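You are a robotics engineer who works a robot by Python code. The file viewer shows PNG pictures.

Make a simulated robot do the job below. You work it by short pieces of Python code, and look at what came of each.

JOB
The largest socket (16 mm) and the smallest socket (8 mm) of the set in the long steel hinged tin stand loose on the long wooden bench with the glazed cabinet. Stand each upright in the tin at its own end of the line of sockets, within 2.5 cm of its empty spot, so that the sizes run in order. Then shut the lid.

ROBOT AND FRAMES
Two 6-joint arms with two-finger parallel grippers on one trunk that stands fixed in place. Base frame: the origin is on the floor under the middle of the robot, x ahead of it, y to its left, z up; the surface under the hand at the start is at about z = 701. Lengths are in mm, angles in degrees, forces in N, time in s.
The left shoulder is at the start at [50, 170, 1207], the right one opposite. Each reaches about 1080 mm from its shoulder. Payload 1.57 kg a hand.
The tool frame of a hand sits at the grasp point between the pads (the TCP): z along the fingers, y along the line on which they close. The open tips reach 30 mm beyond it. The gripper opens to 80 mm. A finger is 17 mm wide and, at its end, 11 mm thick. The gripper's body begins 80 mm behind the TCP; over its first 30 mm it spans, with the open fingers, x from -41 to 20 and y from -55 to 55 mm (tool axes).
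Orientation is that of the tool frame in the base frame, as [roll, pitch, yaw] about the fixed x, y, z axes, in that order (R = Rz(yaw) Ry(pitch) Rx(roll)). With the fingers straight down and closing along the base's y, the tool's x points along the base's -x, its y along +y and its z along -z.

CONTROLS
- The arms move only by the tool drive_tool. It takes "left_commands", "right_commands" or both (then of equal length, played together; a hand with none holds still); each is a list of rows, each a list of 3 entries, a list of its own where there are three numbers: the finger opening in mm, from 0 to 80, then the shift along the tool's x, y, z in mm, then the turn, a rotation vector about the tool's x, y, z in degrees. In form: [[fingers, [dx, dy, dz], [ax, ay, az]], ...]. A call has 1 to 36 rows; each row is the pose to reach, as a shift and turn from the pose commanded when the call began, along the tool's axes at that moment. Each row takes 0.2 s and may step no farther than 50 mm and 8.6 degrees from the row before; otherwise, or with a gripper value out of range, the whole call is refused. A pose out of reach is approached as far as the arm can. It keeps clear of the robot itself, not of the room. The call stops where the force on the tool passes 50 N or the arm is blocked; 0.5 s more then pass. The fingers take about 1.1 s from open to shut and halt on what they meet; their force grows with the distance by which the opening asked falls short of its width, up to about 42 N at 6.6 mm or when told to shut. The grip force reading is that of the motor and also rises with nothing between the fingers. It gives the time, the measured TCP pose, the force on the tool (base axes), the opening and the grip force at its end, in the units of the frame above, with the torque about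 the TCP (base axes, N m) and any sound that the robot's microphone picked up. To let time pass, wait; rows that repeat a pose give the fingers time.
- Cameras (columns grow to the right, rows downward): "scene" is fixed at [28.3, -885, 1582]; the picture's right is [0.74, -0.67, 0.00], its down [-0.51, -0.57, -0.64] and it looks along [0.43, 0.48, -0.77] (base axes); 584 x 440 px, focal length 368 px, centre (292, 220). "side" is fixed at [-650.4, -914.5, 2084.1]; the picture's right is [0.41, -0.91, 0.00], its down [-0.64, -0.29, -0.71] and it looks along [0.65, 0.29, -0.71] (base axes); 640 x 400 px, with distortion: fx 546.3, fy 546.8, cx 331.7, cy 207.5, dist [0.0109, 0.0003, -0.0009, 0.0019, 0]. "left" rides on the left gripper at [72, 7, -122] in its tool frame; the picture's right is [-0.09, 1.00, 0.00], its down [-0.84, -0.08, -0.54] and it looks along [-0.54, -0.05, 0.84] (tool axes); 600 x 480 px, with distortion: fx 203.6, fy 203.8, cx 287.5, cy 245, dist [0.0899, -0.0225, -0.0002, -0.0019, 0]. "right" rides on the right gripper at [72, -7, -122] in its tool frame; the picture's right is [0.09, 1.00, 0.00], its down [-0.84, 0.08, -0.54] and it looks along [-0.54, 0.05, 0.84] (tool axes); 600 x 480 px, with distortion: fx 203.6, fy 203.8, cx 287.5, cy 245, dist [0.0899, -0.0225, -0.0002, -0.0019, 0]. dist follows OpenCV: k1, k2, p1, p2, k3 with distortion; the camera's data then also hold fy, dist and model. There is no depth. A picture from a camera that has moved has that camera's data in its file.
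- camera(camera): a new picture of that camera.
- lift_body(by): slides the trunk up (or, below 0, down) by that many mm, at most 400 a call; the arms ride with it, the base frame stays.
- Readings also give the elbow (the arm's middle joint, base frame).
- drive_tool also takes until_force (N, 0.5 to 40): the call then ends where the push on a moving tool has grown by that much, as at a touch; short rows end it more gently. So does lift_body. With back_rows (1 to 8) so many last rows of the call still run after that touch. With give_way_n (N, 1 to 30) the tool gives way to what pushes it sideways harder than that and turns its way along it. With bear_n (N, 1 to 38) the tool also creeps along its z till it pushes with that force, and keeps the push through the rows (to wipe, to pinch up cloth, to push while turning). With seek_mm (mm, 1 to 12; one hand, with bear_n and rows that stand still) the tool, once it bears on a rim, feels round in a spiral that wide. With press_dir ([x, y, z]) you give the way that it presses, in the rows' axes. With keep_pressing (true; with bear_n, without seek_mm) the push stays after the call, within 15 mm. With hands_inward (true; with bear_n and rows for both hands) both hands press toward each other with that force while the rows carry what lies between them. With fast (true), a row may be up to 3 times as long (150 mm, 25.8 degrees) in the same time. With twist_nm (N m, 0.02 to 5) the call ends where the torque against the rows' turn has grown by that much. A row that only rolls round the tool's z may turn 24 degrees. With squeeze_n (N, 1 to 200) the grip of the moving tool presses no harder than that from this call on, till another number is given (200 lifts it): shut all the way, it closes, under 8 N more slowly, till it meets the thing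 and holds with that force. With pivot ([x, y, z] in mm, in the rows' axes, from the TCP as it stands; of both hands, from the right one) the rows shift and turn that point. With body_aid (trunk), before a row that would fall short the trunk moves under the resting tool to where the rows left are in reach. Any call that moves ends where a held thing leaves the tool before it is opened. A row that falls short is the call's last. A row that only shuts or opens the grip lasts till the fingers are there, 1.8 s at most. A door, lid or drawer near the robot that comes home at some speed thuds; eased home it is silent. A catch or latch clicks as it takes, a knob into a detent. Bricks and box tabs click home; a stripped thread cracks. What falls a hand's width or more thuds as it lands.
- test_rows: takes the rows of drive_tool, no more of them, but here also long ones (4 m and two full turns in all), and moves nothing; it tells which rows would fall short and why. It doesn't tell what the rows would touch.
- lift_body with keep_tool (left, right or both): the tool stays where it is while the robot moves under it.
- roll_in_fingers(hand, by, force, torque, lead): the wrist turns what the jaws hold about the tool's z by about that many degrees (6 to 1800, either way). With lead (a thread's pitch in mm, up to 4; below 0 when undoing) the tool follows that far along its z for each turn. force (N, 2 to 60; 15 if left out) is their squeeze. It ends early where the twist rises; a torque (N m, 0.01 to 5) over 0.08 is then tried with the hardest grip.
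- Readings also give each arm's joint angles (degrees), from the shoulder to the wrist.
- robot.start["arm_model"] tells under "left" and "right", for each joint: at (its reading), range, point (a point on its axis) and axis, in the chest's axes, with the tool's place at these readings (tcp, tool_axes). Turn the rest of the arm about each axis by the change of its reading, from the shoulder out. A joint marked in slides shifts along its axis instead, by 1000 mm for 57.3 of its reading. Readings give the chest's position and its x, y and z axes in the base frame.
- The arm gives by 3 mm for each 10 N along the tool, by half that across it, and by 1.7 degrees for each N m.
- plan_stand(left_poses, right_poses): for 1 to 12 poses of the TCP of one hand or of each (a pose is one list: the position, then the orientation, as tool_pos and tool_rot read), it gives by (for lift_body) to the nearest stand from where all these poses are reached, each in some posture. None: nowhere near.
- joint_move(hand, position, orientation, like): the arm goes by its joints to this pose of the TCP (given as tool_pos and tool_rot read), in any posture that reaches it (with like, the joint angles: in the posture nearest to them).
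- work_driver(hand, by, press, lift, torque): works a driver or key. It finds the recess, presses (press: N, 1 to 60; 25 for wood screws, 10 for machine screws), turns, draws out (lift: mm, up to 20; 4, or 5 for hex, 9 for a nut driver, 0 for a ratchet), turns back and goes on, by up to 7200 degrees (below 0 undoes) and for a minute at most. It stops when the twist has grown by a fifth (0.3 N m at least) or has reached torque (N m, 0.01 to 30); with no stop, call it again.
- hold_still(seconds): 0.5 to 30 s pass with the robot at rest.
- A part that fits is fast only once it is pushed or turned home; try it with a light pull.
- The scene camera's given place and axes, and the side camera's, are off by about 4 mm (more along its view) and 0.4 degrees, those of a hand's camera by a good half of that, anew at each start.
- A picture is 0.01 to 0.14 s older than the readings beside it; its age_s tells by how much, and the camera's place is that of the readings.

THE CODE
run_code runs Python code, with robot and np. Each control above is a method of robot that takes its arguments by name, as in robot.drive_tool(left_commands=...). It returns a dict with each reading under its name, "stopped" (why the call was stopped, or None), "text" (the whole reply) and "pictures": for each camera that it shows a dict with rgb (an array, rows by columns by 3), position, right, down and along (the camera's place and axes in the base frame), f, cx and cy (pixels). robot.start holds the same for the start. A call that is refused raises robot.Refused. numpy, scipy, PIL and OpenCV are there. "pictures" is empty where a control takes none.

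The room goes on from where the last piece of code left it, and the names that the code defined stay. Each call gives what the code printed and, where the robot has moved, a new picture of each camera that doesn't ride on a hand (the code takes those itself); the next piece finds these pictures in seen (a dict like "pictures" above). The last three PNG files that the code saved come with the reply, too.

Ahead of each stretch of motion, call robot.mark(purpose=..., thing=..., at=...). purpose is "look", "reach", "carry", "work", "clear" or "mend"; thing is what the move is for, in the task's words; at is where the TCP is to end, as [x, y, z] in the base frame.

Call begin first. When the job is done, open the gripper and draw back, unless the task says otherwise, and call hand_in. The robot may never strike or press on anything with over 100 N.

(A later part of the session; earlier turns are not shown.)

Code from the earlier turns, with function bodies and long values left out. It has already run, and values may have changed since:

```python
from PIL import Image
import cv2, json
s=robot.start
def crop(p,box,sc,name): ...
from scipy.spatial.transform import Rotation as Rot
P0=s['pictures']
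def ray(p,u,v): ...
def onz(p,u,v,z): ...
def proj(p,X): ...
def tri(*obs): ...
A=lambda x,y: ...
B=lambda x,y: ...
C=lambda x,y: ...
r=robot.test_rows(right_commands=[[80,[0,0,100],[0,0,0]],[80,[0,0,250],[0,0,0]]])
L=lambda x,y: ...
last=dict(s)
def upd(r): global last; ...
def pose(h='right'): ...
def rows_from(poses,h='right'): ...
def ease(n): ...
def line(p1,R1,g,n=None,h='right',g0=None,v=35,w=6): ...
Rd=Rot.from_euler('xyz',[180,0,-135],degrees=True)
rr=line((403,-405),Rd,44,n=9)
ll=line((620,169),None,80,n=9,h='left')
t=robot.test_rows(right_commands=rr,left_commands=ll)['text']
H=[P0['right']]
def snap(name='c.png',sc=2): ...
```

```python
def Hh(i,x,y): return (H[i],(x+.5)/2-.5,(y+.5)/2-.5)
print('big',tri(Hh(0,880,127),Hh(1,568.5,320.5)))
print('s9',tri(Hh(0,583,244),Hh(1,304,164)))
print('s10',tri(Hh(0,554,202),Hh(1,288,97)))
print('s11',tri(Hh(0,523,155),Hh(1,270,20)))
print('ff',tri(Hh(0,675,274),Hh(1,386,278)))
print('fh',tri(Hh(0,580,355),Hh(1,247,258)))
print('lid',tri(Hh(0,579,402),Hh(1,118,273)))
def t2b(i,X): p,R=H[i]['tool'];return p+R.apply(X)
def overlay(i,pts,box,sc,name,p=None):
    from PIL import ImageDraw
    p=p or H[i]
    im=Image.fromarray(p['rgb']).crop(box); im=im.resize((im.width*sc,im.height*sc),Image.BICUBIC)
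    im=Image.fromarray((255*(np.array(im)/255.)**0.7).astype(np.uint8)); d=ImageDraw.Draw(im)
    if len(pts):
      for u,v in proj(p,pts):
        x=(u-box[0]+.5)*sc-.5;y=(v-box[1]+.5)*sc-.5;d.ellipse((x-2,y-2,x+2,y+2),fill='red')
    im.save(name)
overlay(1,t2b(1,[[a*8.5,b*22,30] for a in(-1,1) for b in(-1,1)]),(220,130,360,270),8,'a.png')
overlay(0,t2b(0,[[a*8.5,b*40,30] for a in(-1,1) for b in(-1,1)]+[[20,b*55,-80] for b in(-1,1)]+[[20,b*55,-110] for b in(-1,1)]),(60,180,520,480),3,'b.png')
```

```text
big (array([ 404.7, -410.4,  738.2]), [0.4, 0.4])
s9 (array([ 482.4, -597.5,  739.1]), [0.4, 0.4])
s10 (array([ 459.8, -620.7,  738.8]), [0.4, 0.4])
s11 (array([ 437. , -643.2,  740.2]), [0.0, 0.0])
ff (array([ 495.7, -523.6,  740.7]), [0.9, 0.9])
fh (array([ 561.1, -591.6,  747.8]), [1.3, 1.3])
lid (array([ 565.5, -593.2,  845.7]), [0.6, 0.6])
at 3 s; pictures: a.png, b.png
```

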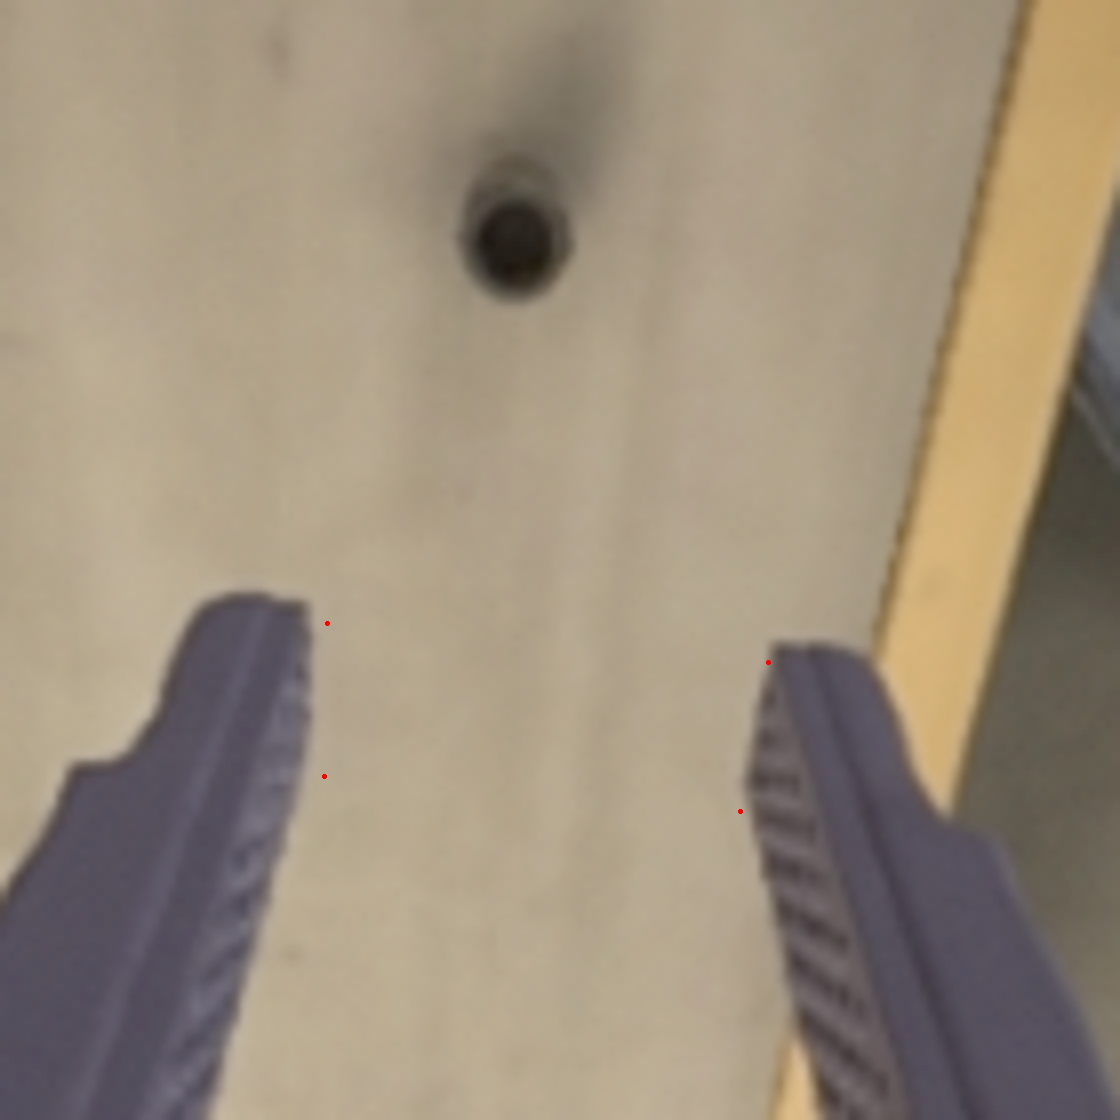

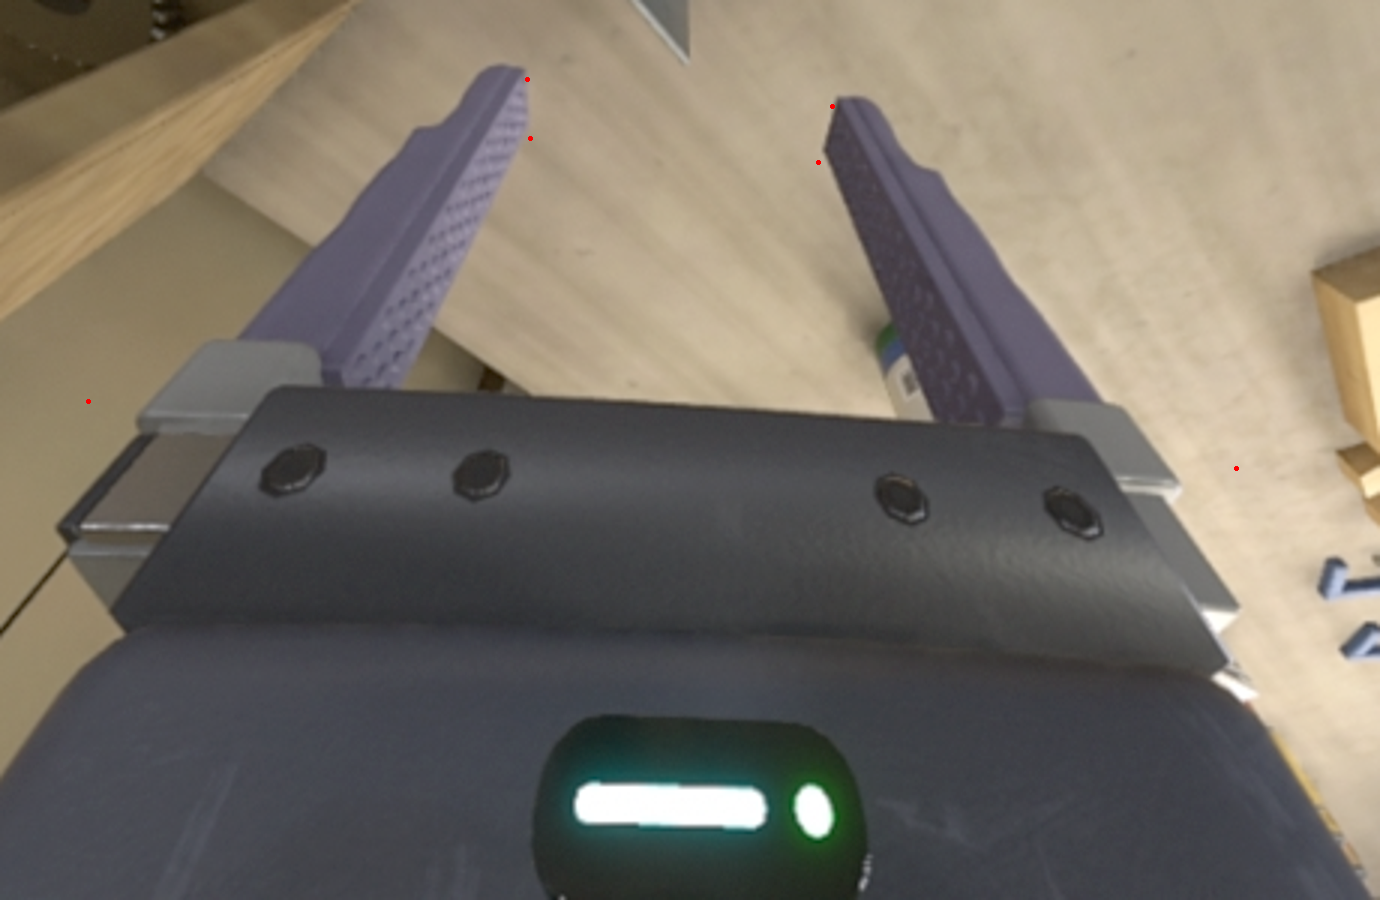

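```python
upd(robot.lift_body(by=-195)); snap()
overlay(2,t2b(2,[[a*8.5,b*22,30] for a in(-1,1) for b in(-1,1)]),(220,130,360,270),8,'a.png')
```

```text
stopped None | {'right_tool_pos': [401.8, -404.1, 791.4], 'right_tool_rot': [-179.9, 0.2, -134.9], 'right_ft_force': [-0.2, -0.5, -0.2], 'right_wrist_torque': [0.03, 0.0, -0.01], 'right_gripper_width': 44.0, 'right_grip_force': 0.1, 'right_joint angles': [33.7, 0.0, 0.1, 1.1, 0.2, -89.8, -78.8]} t 5.5 L [619.4, 170.8, 790.6] []
H 2 [ 354.7 -460.4  912. ]
at 6 s; pictures: scene, side, c.png, a.png
```

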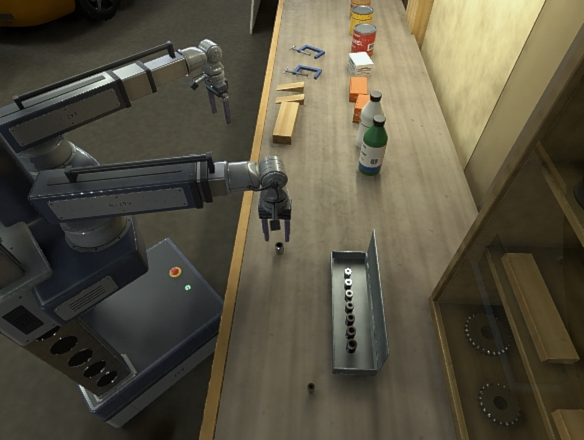

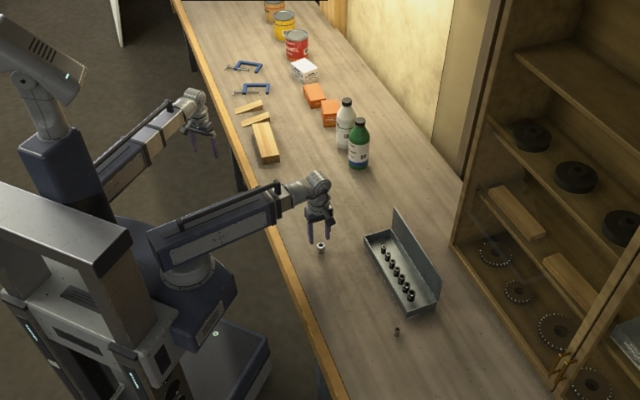

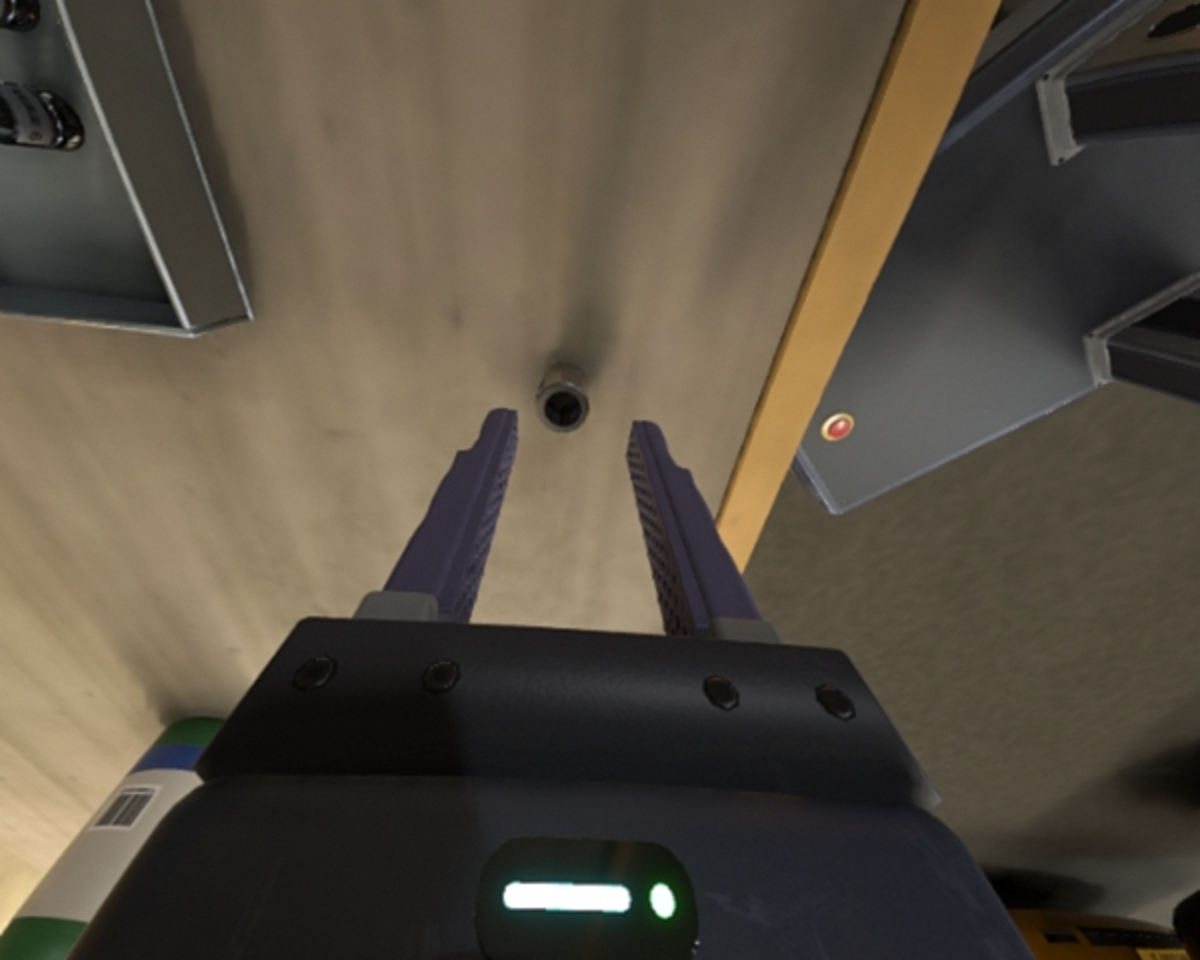

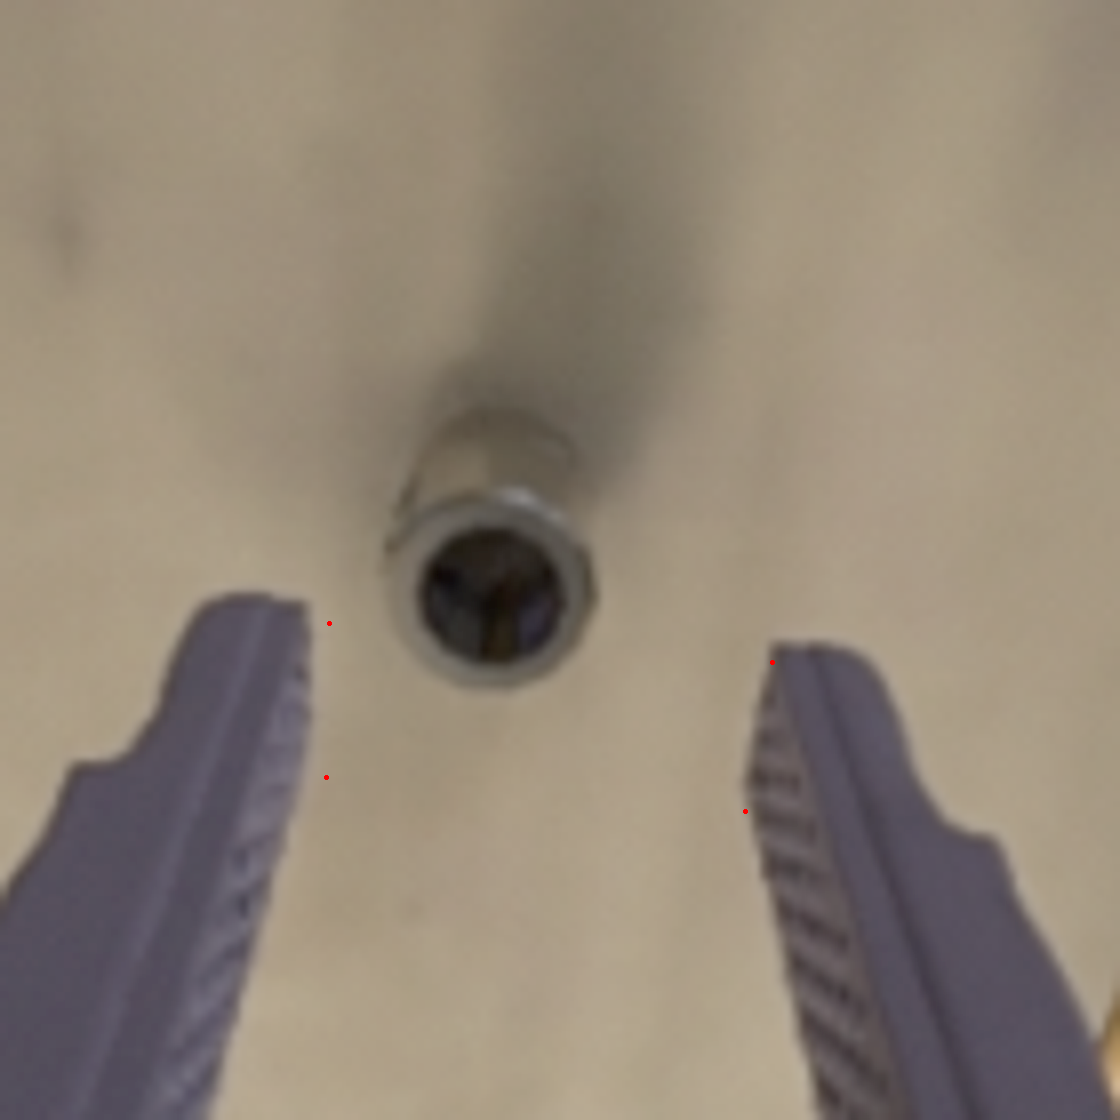

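```python
def Z(i,box,sc,x,y): return (H[i],box[0]+(x+.5)/sc-.5,box[1]+(y+.5)/sc-.5)
bx=(220,130)
o=[Hh(0,880,127),Z(1,bx,8,516,243),Z(2,bx,8,492,594)]
X,_=tri(*o);print(X,_,tri(*o[1:]))
for z in (736,739,742): print(onz(*o[2],z))
print('dia',np.linalg.norm(onz(*Z(2,bx,8,391,594),739)-onz(*Z(2,bx,8,592,594),739)),np.linalg.norm(onz(*Z(2,bx,8,420,594),739)-onz(*Z(2,bx,8,565,594),739)))
print('ff',tri(Hh(0,675,274),Hh(1,386,278),Hh(2,191,337)),'ff bottom',tri(Hh(1,400,273),Hh(2,253,319)))
print('knot',tri(Hh(0,763,162),Z(1,bx,8,277,45),Z(2,bx,8,66,232)))
corr=lambda X: np.array(X)+Rd.apply([-2.1,0.8,0])
p,R=pose();print(corr(X),R.inv().apply(corr(X)-p))
```

```text
[ 404.5 -410.3  737.1] [0.3, 0.6, 0.7] (array([ 405.9, -409.1,  730.6]), [0.0, 0.0])
[ 404.35504584 -410.62031684  736.        ]
[ 403.50865302 -411.46883417  739.        ]
[ 402.66226019 -412.3173515   742.        ]
dia 22.428172970107198 16.18193333809973
ff (array([ 496. , -523.4,  739.8]), [1.1, 0.9, 0.3]) ff bottom (array([ 500.9, -525.5,  696.4]), [0.1, 0.1])
knot (array([ 423.3, -467.6,  704. ]), [1.0, 1.0, 0.8])
[ 405.41923882 -408.24939033  737.1       ] [ 0.57400072 -5.39781093 54.30783084]
at 6 s; pictures: none, as the robot has not moved
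```

```python
robot.mark(purpose='reach',thing='largest socket (16 mm)',at=[405.5,-408.3,745])
upd(robot.drive_tool(right_commands=[[44,[0.3,-5.4,0],[0,0,0]]]))
upd(robot.lift_body(by=745-pose()[0][2]))
upd(robot.drive_tool(right_commands=[[0,[0,0,0],[0,0,0]]],squeeze_n=20))
zg16=pose()[0][2]
snap()
overlay(3,t2b(3,[[0,0,8],[0,0,44]]),(220,160,360,300),8,'a.png')
```

```text
stopped None | {'right_tool_pos': [405.1, -407.2, 791.5], 'right_tool_rot': [-179.9, 0.2, -134.9], 'right_ft_force': [0.1, 0.5, 1.3], 'right_wrist_torque': [0.0, 0.01, 0.01], 'right_gripper_width': 44.0, 'right_grip_force': 0.1, 'right_joint angles': [33.9, 0.0, 0.3, 1.3, 0.3, -89.9, -79.0]} t 6.1 L [619.4, 170.8, 791.0] []
stopped None | {'right_tool_pos': [404.8, -407.7, 744.6], 'right_tool_rot': [-179.9, 0.1, -134.9], 'right_ft_force': [-0.5, 0.9, -0.3], 'right_wrist_torque': [0.01, 0.03, -0.02], 'right_gripper_width': 44.0, 'right_grip_force': 0.0, 'right_joint angles': [33.9, 0.0, 0.3, 1.2, 0.2, -89.8, -79.0]} t 7.1 L [620.1, 170.7, 744.6] []
stopped None | {'right_tool_pos': [404.5, -407.0, 744.5], 'right_tool_rot': [179.9, 0.0, -135.0], 'right_ft_force': [-0.1, -0.1, 0.2], 'right_mean force': [-0.15, 0.15, 0.32], 'right_wrist_torque': [0.05, 0.0, 0.03], 'right_gripper_width': 25.5, 'right_grip_force': 20.3, 'right_joint angles': [33.8, 0.0, 0.3, 1.3, 0.1, -90.1, -78.9]} t 9.2 L [620.3, 170.7, 744.8] []
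H 3 [ 359.6 -464.6  865.7]
at 9 s; pictures: scene, side, c.png, a.png
```

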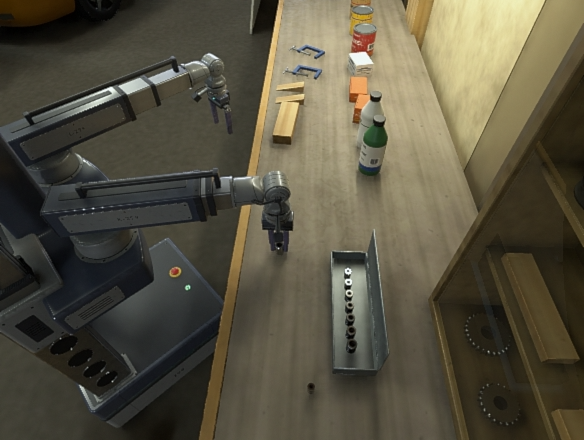

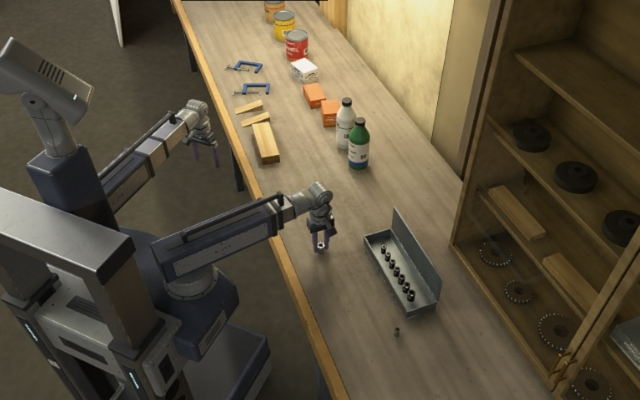

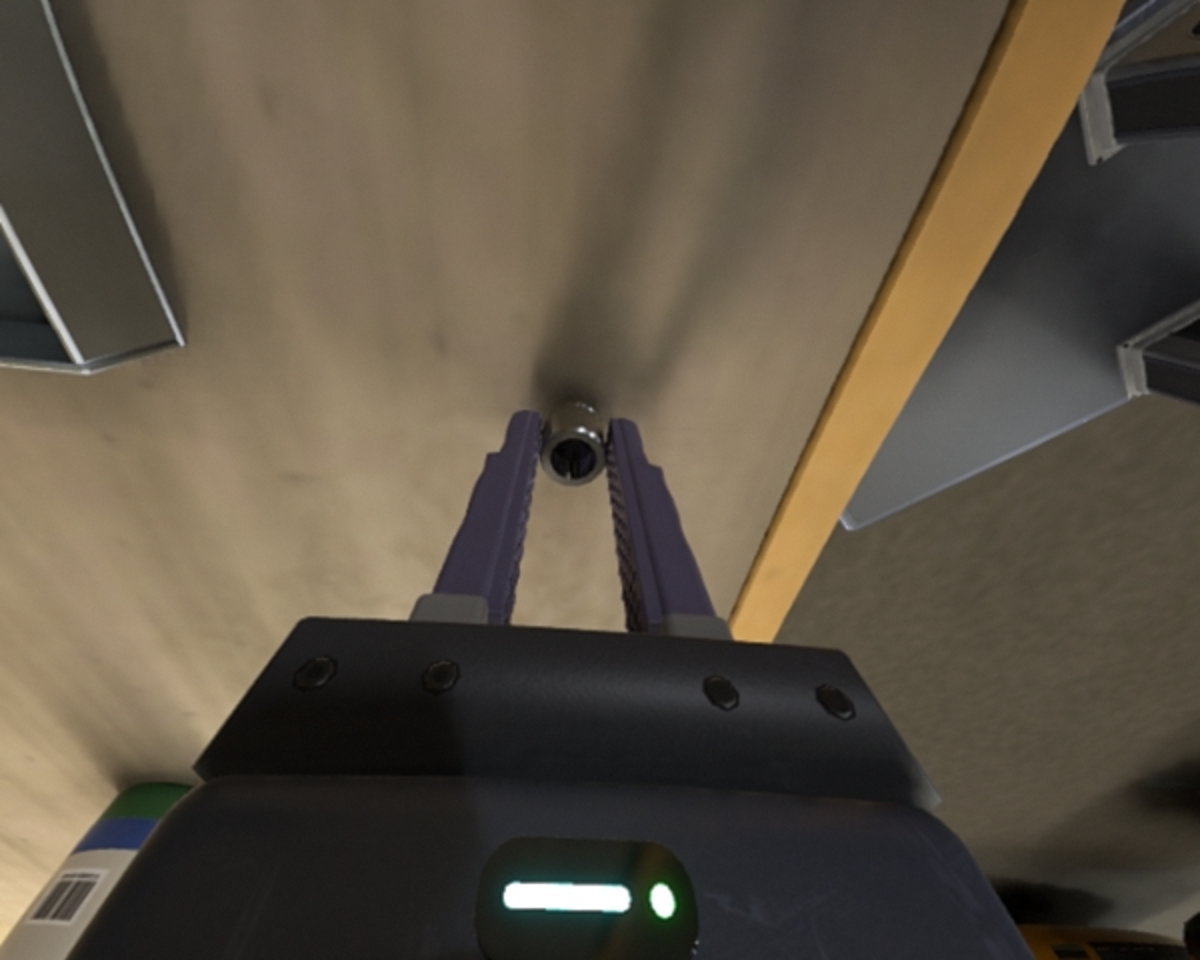

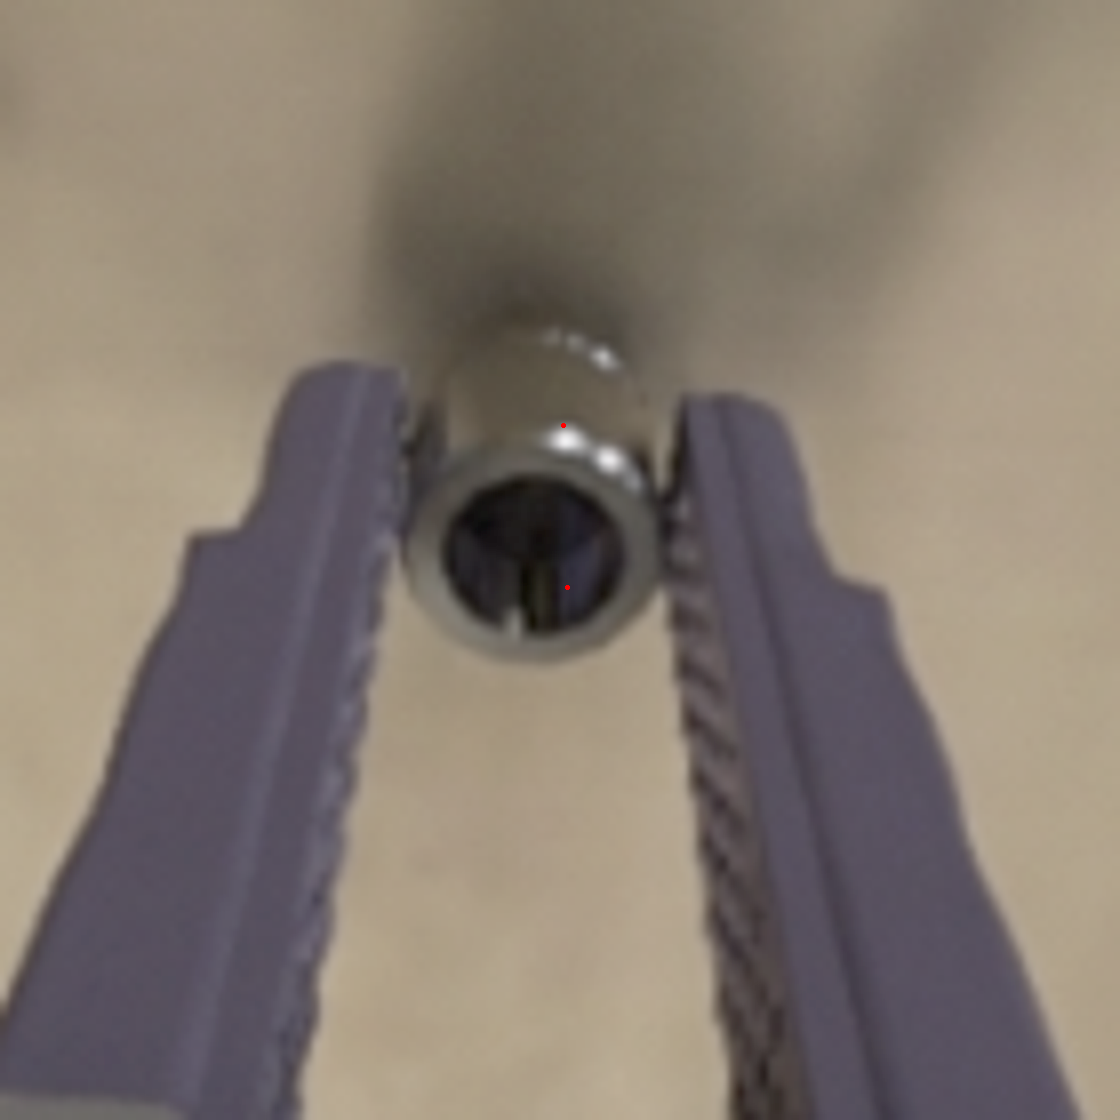

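```python
robot.mark(purpose='carry',thing='largest socket (16 mm)',at=[324.5,-756,747])
upd(robot.lift_body(by=68))
upd(robot.drive_tool(right_commands=line((324.5,-756),Rd,0,n=11)))
snap()
overlay(4,t2b(4,[[0,0,8],[0,0,44],[0,0,74],[0,0,110]]),(180,110,400,300),5,'a.png')
```

```text
stopped None | {'right_tool_pos': [405.4, -407.1, 813.6], 'right_tool_rot': [179.9, 0.1, -135.0], 'right_ft_force': [-0.4, -0.5, -0.4], 'right_wrist_torque': [-0.01, -0.04, 0.02], 'right_gripper_width': 25.5, 'right_grip_force': 20.2, 'right_joint angles': [33.8, 0.0, 0.3, 1.3, 0.1, -90.0, -78.9]} t 10.4 L [619.4, 169.0, 814.5] []
stopped None | {'right_tool_pos': [325.1, -757.1, 813.1], 'right_tool_rot': [179.9, 0.1, -135.0], 'right_ft_force': [0.6, -0.5, -1.6], 'right_wrist_torque': [-0.03, -0.01, 0.01], 'right_gripper_width': 25.5, 'right_grip_force': 20.5, 'right_joint angles': [64.9, 0.0, 6.7, 7.5, 0.0, -90.1, -110.0]} t 13.1 L [619.0, 169.6, 814.3] []
H 4 [ 277.9 -813.3  932.9]
at 13 s; pictures: scene, side, c.png, a.png
```

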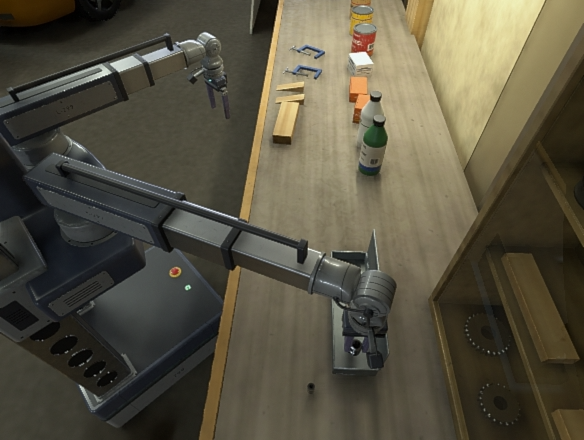

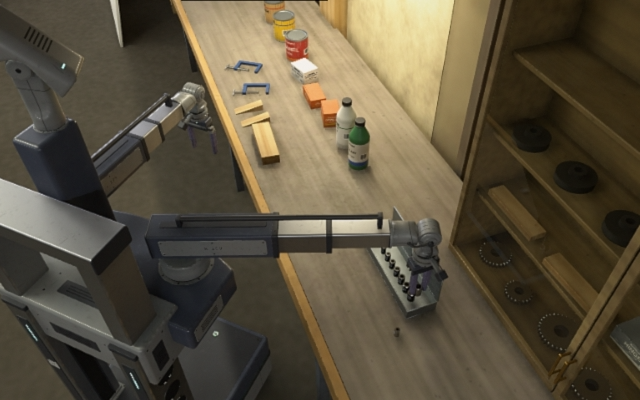

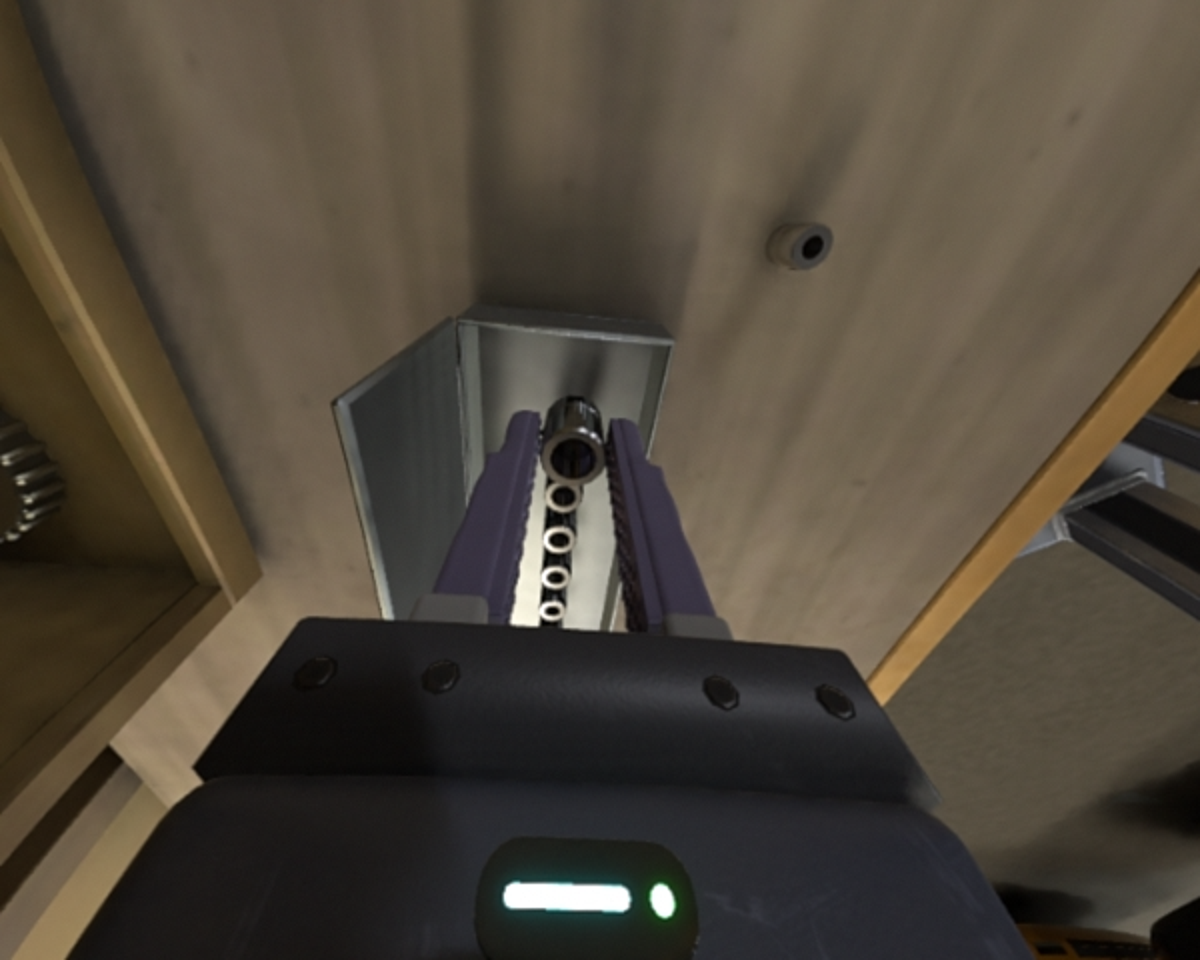

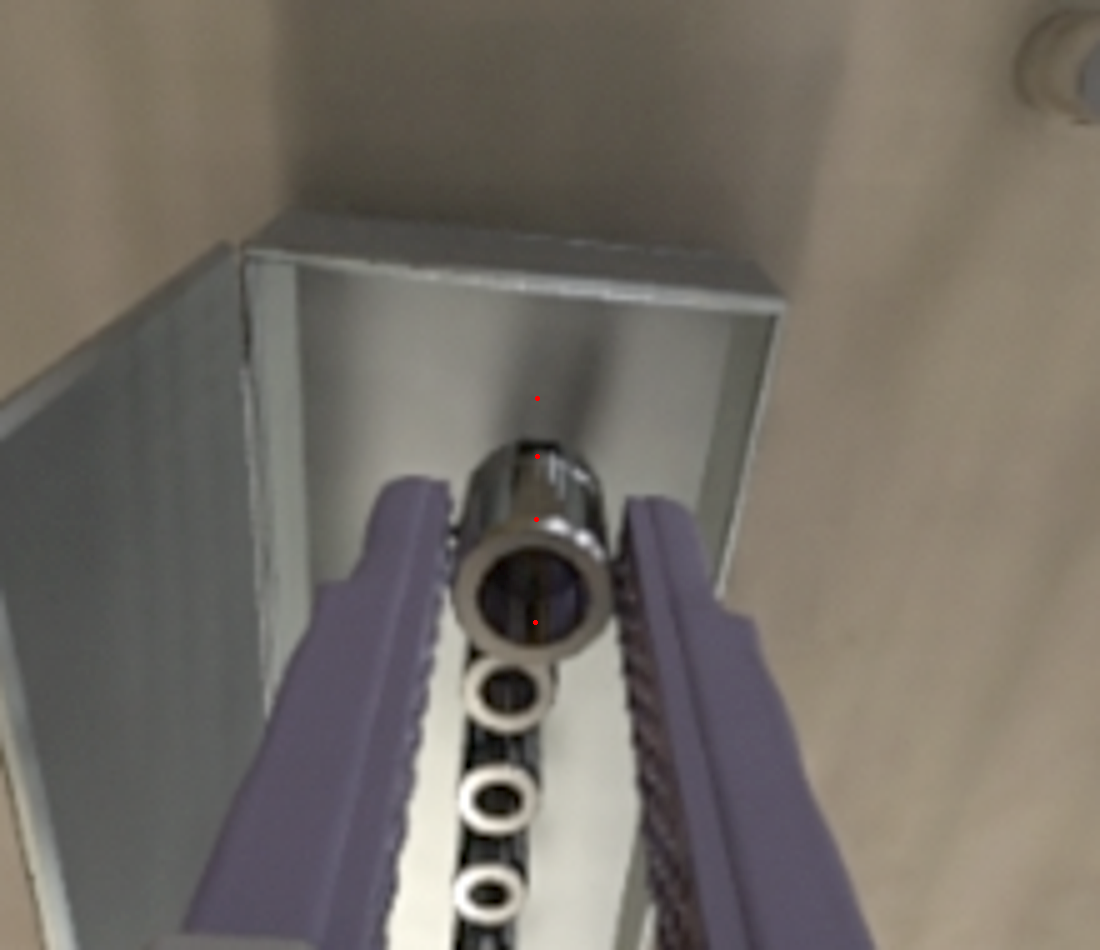

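```python
bx=(180,110)
p,R=pose()
for z in (733,738):
  for nm,o in [('14',Z(4,bx,5,509,691)),('13',Z(4,bx,5,498,799)),('12',Z(4,bx,5,490,893)),('11',Hh(4,552,610)),('nf',Z(4,bx,5,785,303)),('nh',Z(4,bx,5,243,252)),('small',Hh(4,813,246))]:
    X=onz(*o,z);print(z,nm,X.round(1),Rd.inv().apply(corr(X)-p).round(1))
print('13',tri(Z(4,bx,5,498,799),Hh(0,447,41)))
print('12',tri(Z(4,bx,5,490,893),Hh(0,487,101)))
print('11',tri(Hh(4,552,610),Hh(0,523,155),Hh(1,270,20)))
for z in (835,840,845):
  for o in (Hh(4,338,404),Hh(4,386,615)):
    X=onz(*o,z);print('lid',X.round(1),Rd.inv().apply(corr(X)-p).round(1))
```

```text
733 14 [ 368.5 -715.   733. ] [-62.5  -0.1  80.1]
733 13 [ 392.  -691.8  733. ] [-95.6  -0.3  80.1]
733 12 [ 415.  -668.5  733. ] [-1.283e+02 -1.000e-01  8.010e+01]
733 11 [ 438.2 -645.7  733. ] [-160.8   -0.5   80.1]
733 nf [ 272.1 -748.2  733. ] [29.1 44.5 80.1]
733 nh [ 343.4 -818.2  733. ] [ 28.2 -55.3  80.1]
733 small [ 210.1 -743.   733. ] [69.3 92.1 80.1]
738 14 [ 366.2 -717.5  738. ] [-59.2  -0.3  75.1]
738 13 [ 389.1 -694.9  738. ] [-91.4  -0.5  75.1]
738 12 [ 411.6 -672.1  738. ] [-123.3   -0.2   75.1]
738 11 [ 434.2 -649.9  738. ] [-155.    -0.6   75.1]
738 nf [ 272.2 -749.9  738. ] [30.2 43.3 75.1]
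738 nh [ 341.7 -818.1  738. ] [ 29.3 -54.1  75.1]
738 small [ 211.8 -744.8  738. ] [69.3 89.6 75.1]
13 (array([ 390.7, -691.3,  733.6]), [1.3, 1.3])
12 (array([ 413.7, -668.1,  733.6]), [1.1, 1.1])
11 (array([ 437.5, -645.4,  734. ]), [1.0, 1.8, 1.1])
lid [ 347.  -820.9  835. ] [ 27.5 -59.8 -21.9]
lid [ 401.5 -766.6  835. ] [-49.4 -60.  -21.9]
lid [ 343.5 -820.5  840. ] [ 29.7 -57.  -26.9]
lid [ 395.2 -769.   840. ] [-43.2 -57.2 -26.9]
lid [ 340.  -820.1  845. ] [ 31.9 -54.3 -31.9]
lid [ 388.9 -771.4  845. ] [-37.1 -54.4 -31.9]
at 13 s; pictures: none, as the robot has not moved
```

```python
robot.mark(purpose='carry',thing='largest socket (16 mm)',at=[323.2,-759,746])
upd(robot.drive_tool(right_commands=[[0,[2.7,0,0],[0,0,0]]]))
upd(robot.lift_body(by=746-pose()[0][2],until_force=3))
snap()
overlay(5,t2b(5,[[0,0,12],[0,0,44]]),(180,110,400,300),5,'a.png')
```

```text
stopped None | {'right_tool_pos': [323.3, -758.9, 811.8], 'right_tool_rot': [179.9, 0.1, -135.0], 'right_ft_force': [-0.4, 0.4, -0.8], 'right_wrist_torque': [-0.03, -0.01, 0.03], 'right_gripper_width': 25.5, 'right_grip_force': 20.2, 'right_joint angles': [65.1, 0.0, 6.7, 7.5, 0.1, -90.1, -110.2]} t 13.6 L [618.9, 169.5, 814.4] []
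stopped the force on the tool changed by as much as was asked; the commanded pose is now the measured one | {'right_tool_pos': [323.8, -757.3, 748.8], 'right_tool_rot': [179.9, 0.1, -135.0], 'right_ft_force': [-0.6, -1.1, -0.2], 'right_wrist_torque': [-0.01, -0.01, -0.02], 'right_gripper_width': 25.5, 'right_grip_force': 20.3, 'right_joint angles': [65.1, 0.0, 6.7, 7.5, 0.0, -90.1, -110.3]} t 18.4 L [619.2, 169.8, 748.4] []
H 5 [ 276.  -815.5  868.6]
at 18 s; pictures: scene, side, c.png, a.png
```

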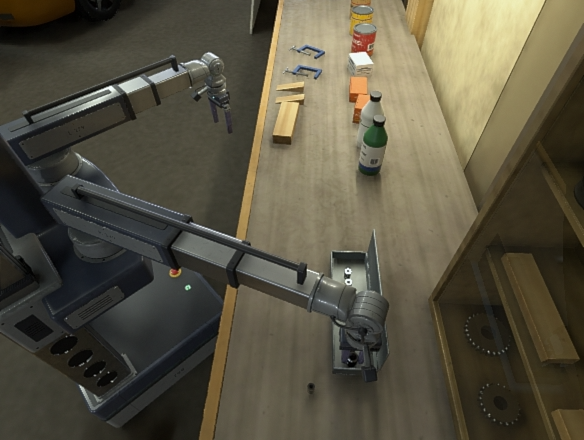

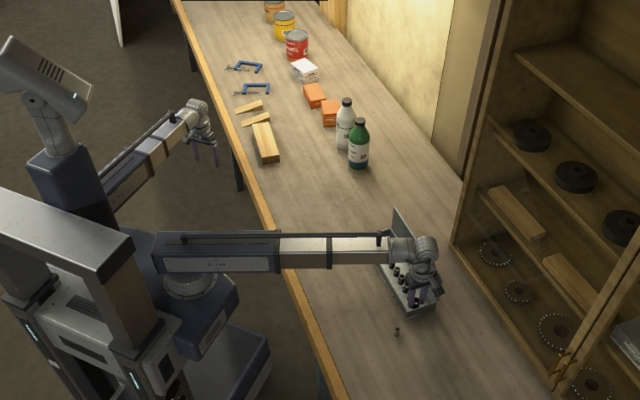

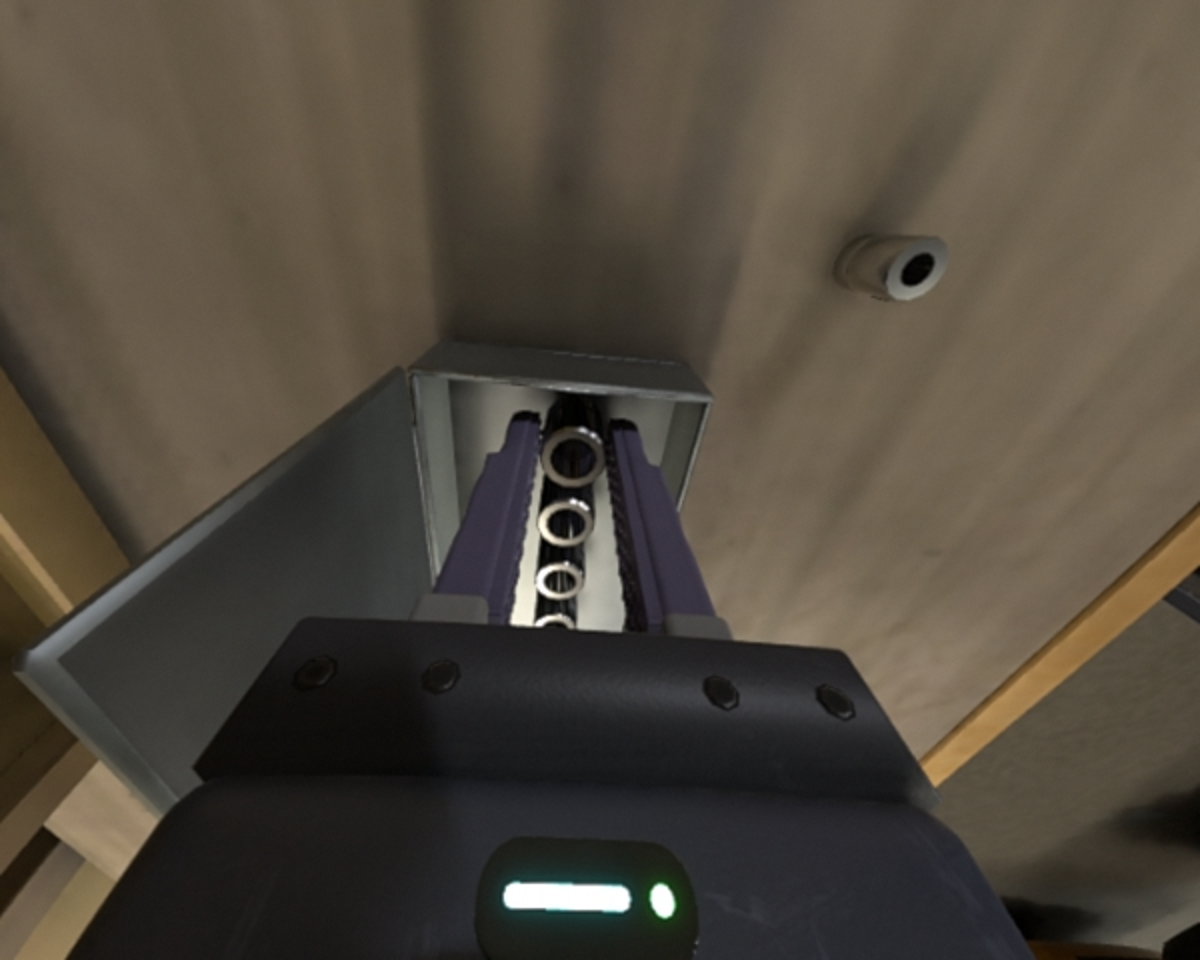

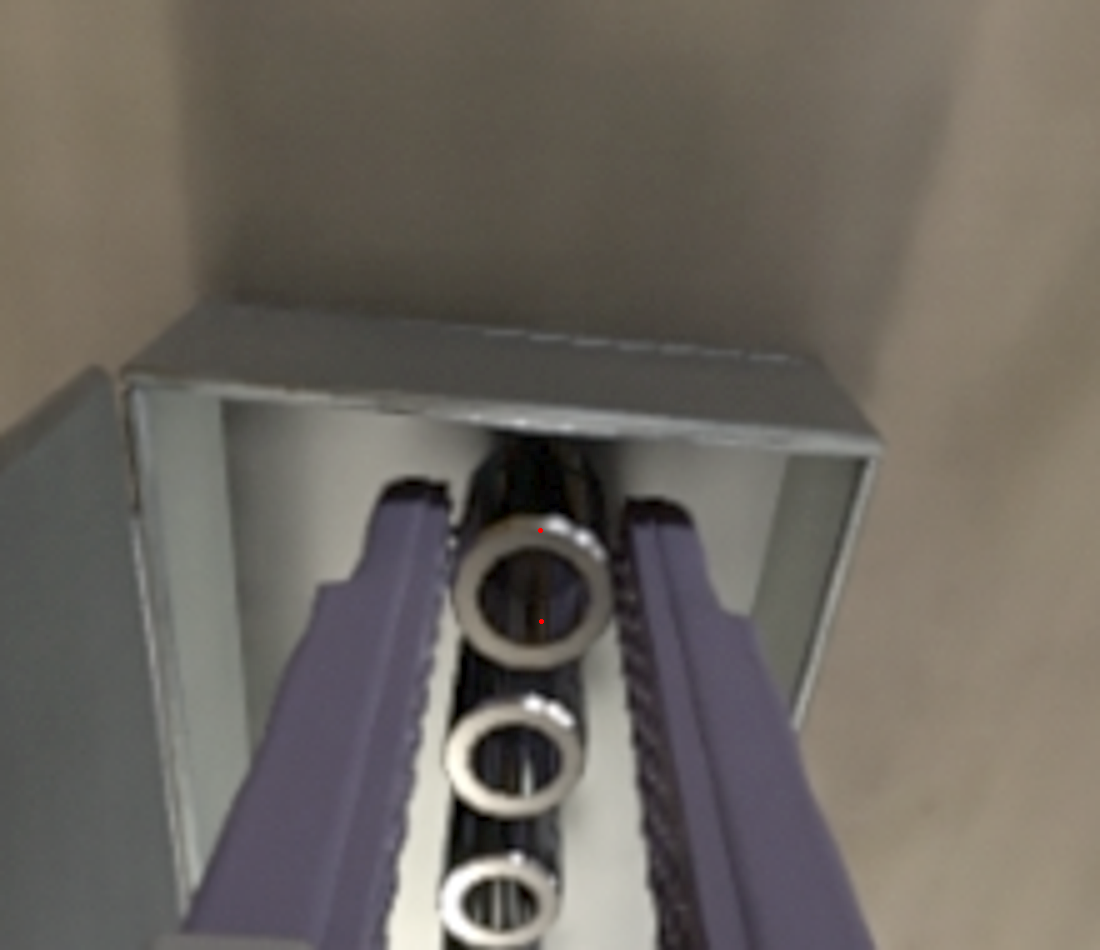

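```python
robot.mark(purpose='clear',thing='largest socket (16 mm)',at=[323.8,-757.3,793])
upd(robot.drive_tool(right_commands=[[38,[0,0,0],[0,0,0]]]))
upd(robot.lift_body(by=45))
snap()
print('small',tri(Hh(4,813,246),Hh(5,917.5,269)))
print('nf',tri(Z(4,bx,5,785,303),Z(5,bx,5,882,443)),'nh',tri(Z(4,bx,5,243,252),Z(5,bx,5,122,373)),'lidn',tri(Hh(4,333,404),Hh(5,14,664)),'lid hinge',tri(Z(4,bx,5,228,241),Z(5,bx,5,98,365)))
overlay(6,[],(380,90,460,170),10,'a.png')
overlay(5,[],(400,90,480,170),10,'b.png')
```

```text
stopped None | {'right_tool_pos': [323.9, -757.2, 749.3], 'right_tool_rot': [179.9, 0.1, -135.0], 'right_ft_force': [0.1, 0.2, -0.5], 'right_mean force': [0.21, 0.13, -0.57], 'right_wrist_torque': [0.01, 0.02, -0.03], 'right_gripper_width': 37.8, 'right_grip_force': 0.0, 'right_joint angles': [65.1, 0.0, 6.7, 7.6, 0.0, -90.1, -110.2]} t 19.1 L [619.3, 169.9, 748.9] []
stopped None | {'right_tool_pos': [322.1, -760.0, 793.6], 'right_tool_rot': [179.9, 0.1, -135.0], 'right_ft_force': [-0.4, 0.2, 0.0], 'right_wrist_torque': [0.04, 0.0, 0.02], 'right_gripper_width': 37.8, 'right_grip_force': 0.1, 'right_joint angles': [65.1, 0.0, 6.7, 7.5, 0.1, -90.1, -110.3]} t 20.1 L [620.1, 169.1, 795.3] []
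H 6 [ 276.8 -815.3  913.9]
small (array([ 209.2, -742.1,  730.4]), [0.1, 0.1])
nf (array([ 272. , -749.9,  738.1]), [0.3, 0.3]) nh (array([ 342.8, -818.6,  734.7]), [0.4, 0.4]) lidn (array([ 344. , -821.3,  840.6]), [0.1, 0.1]) lid hinge (array([ 341.9, -821. ,  739.4]), [0.2, 0.2])
at 20 s; pictures: scene, side, c.png, a.png, b.png
```

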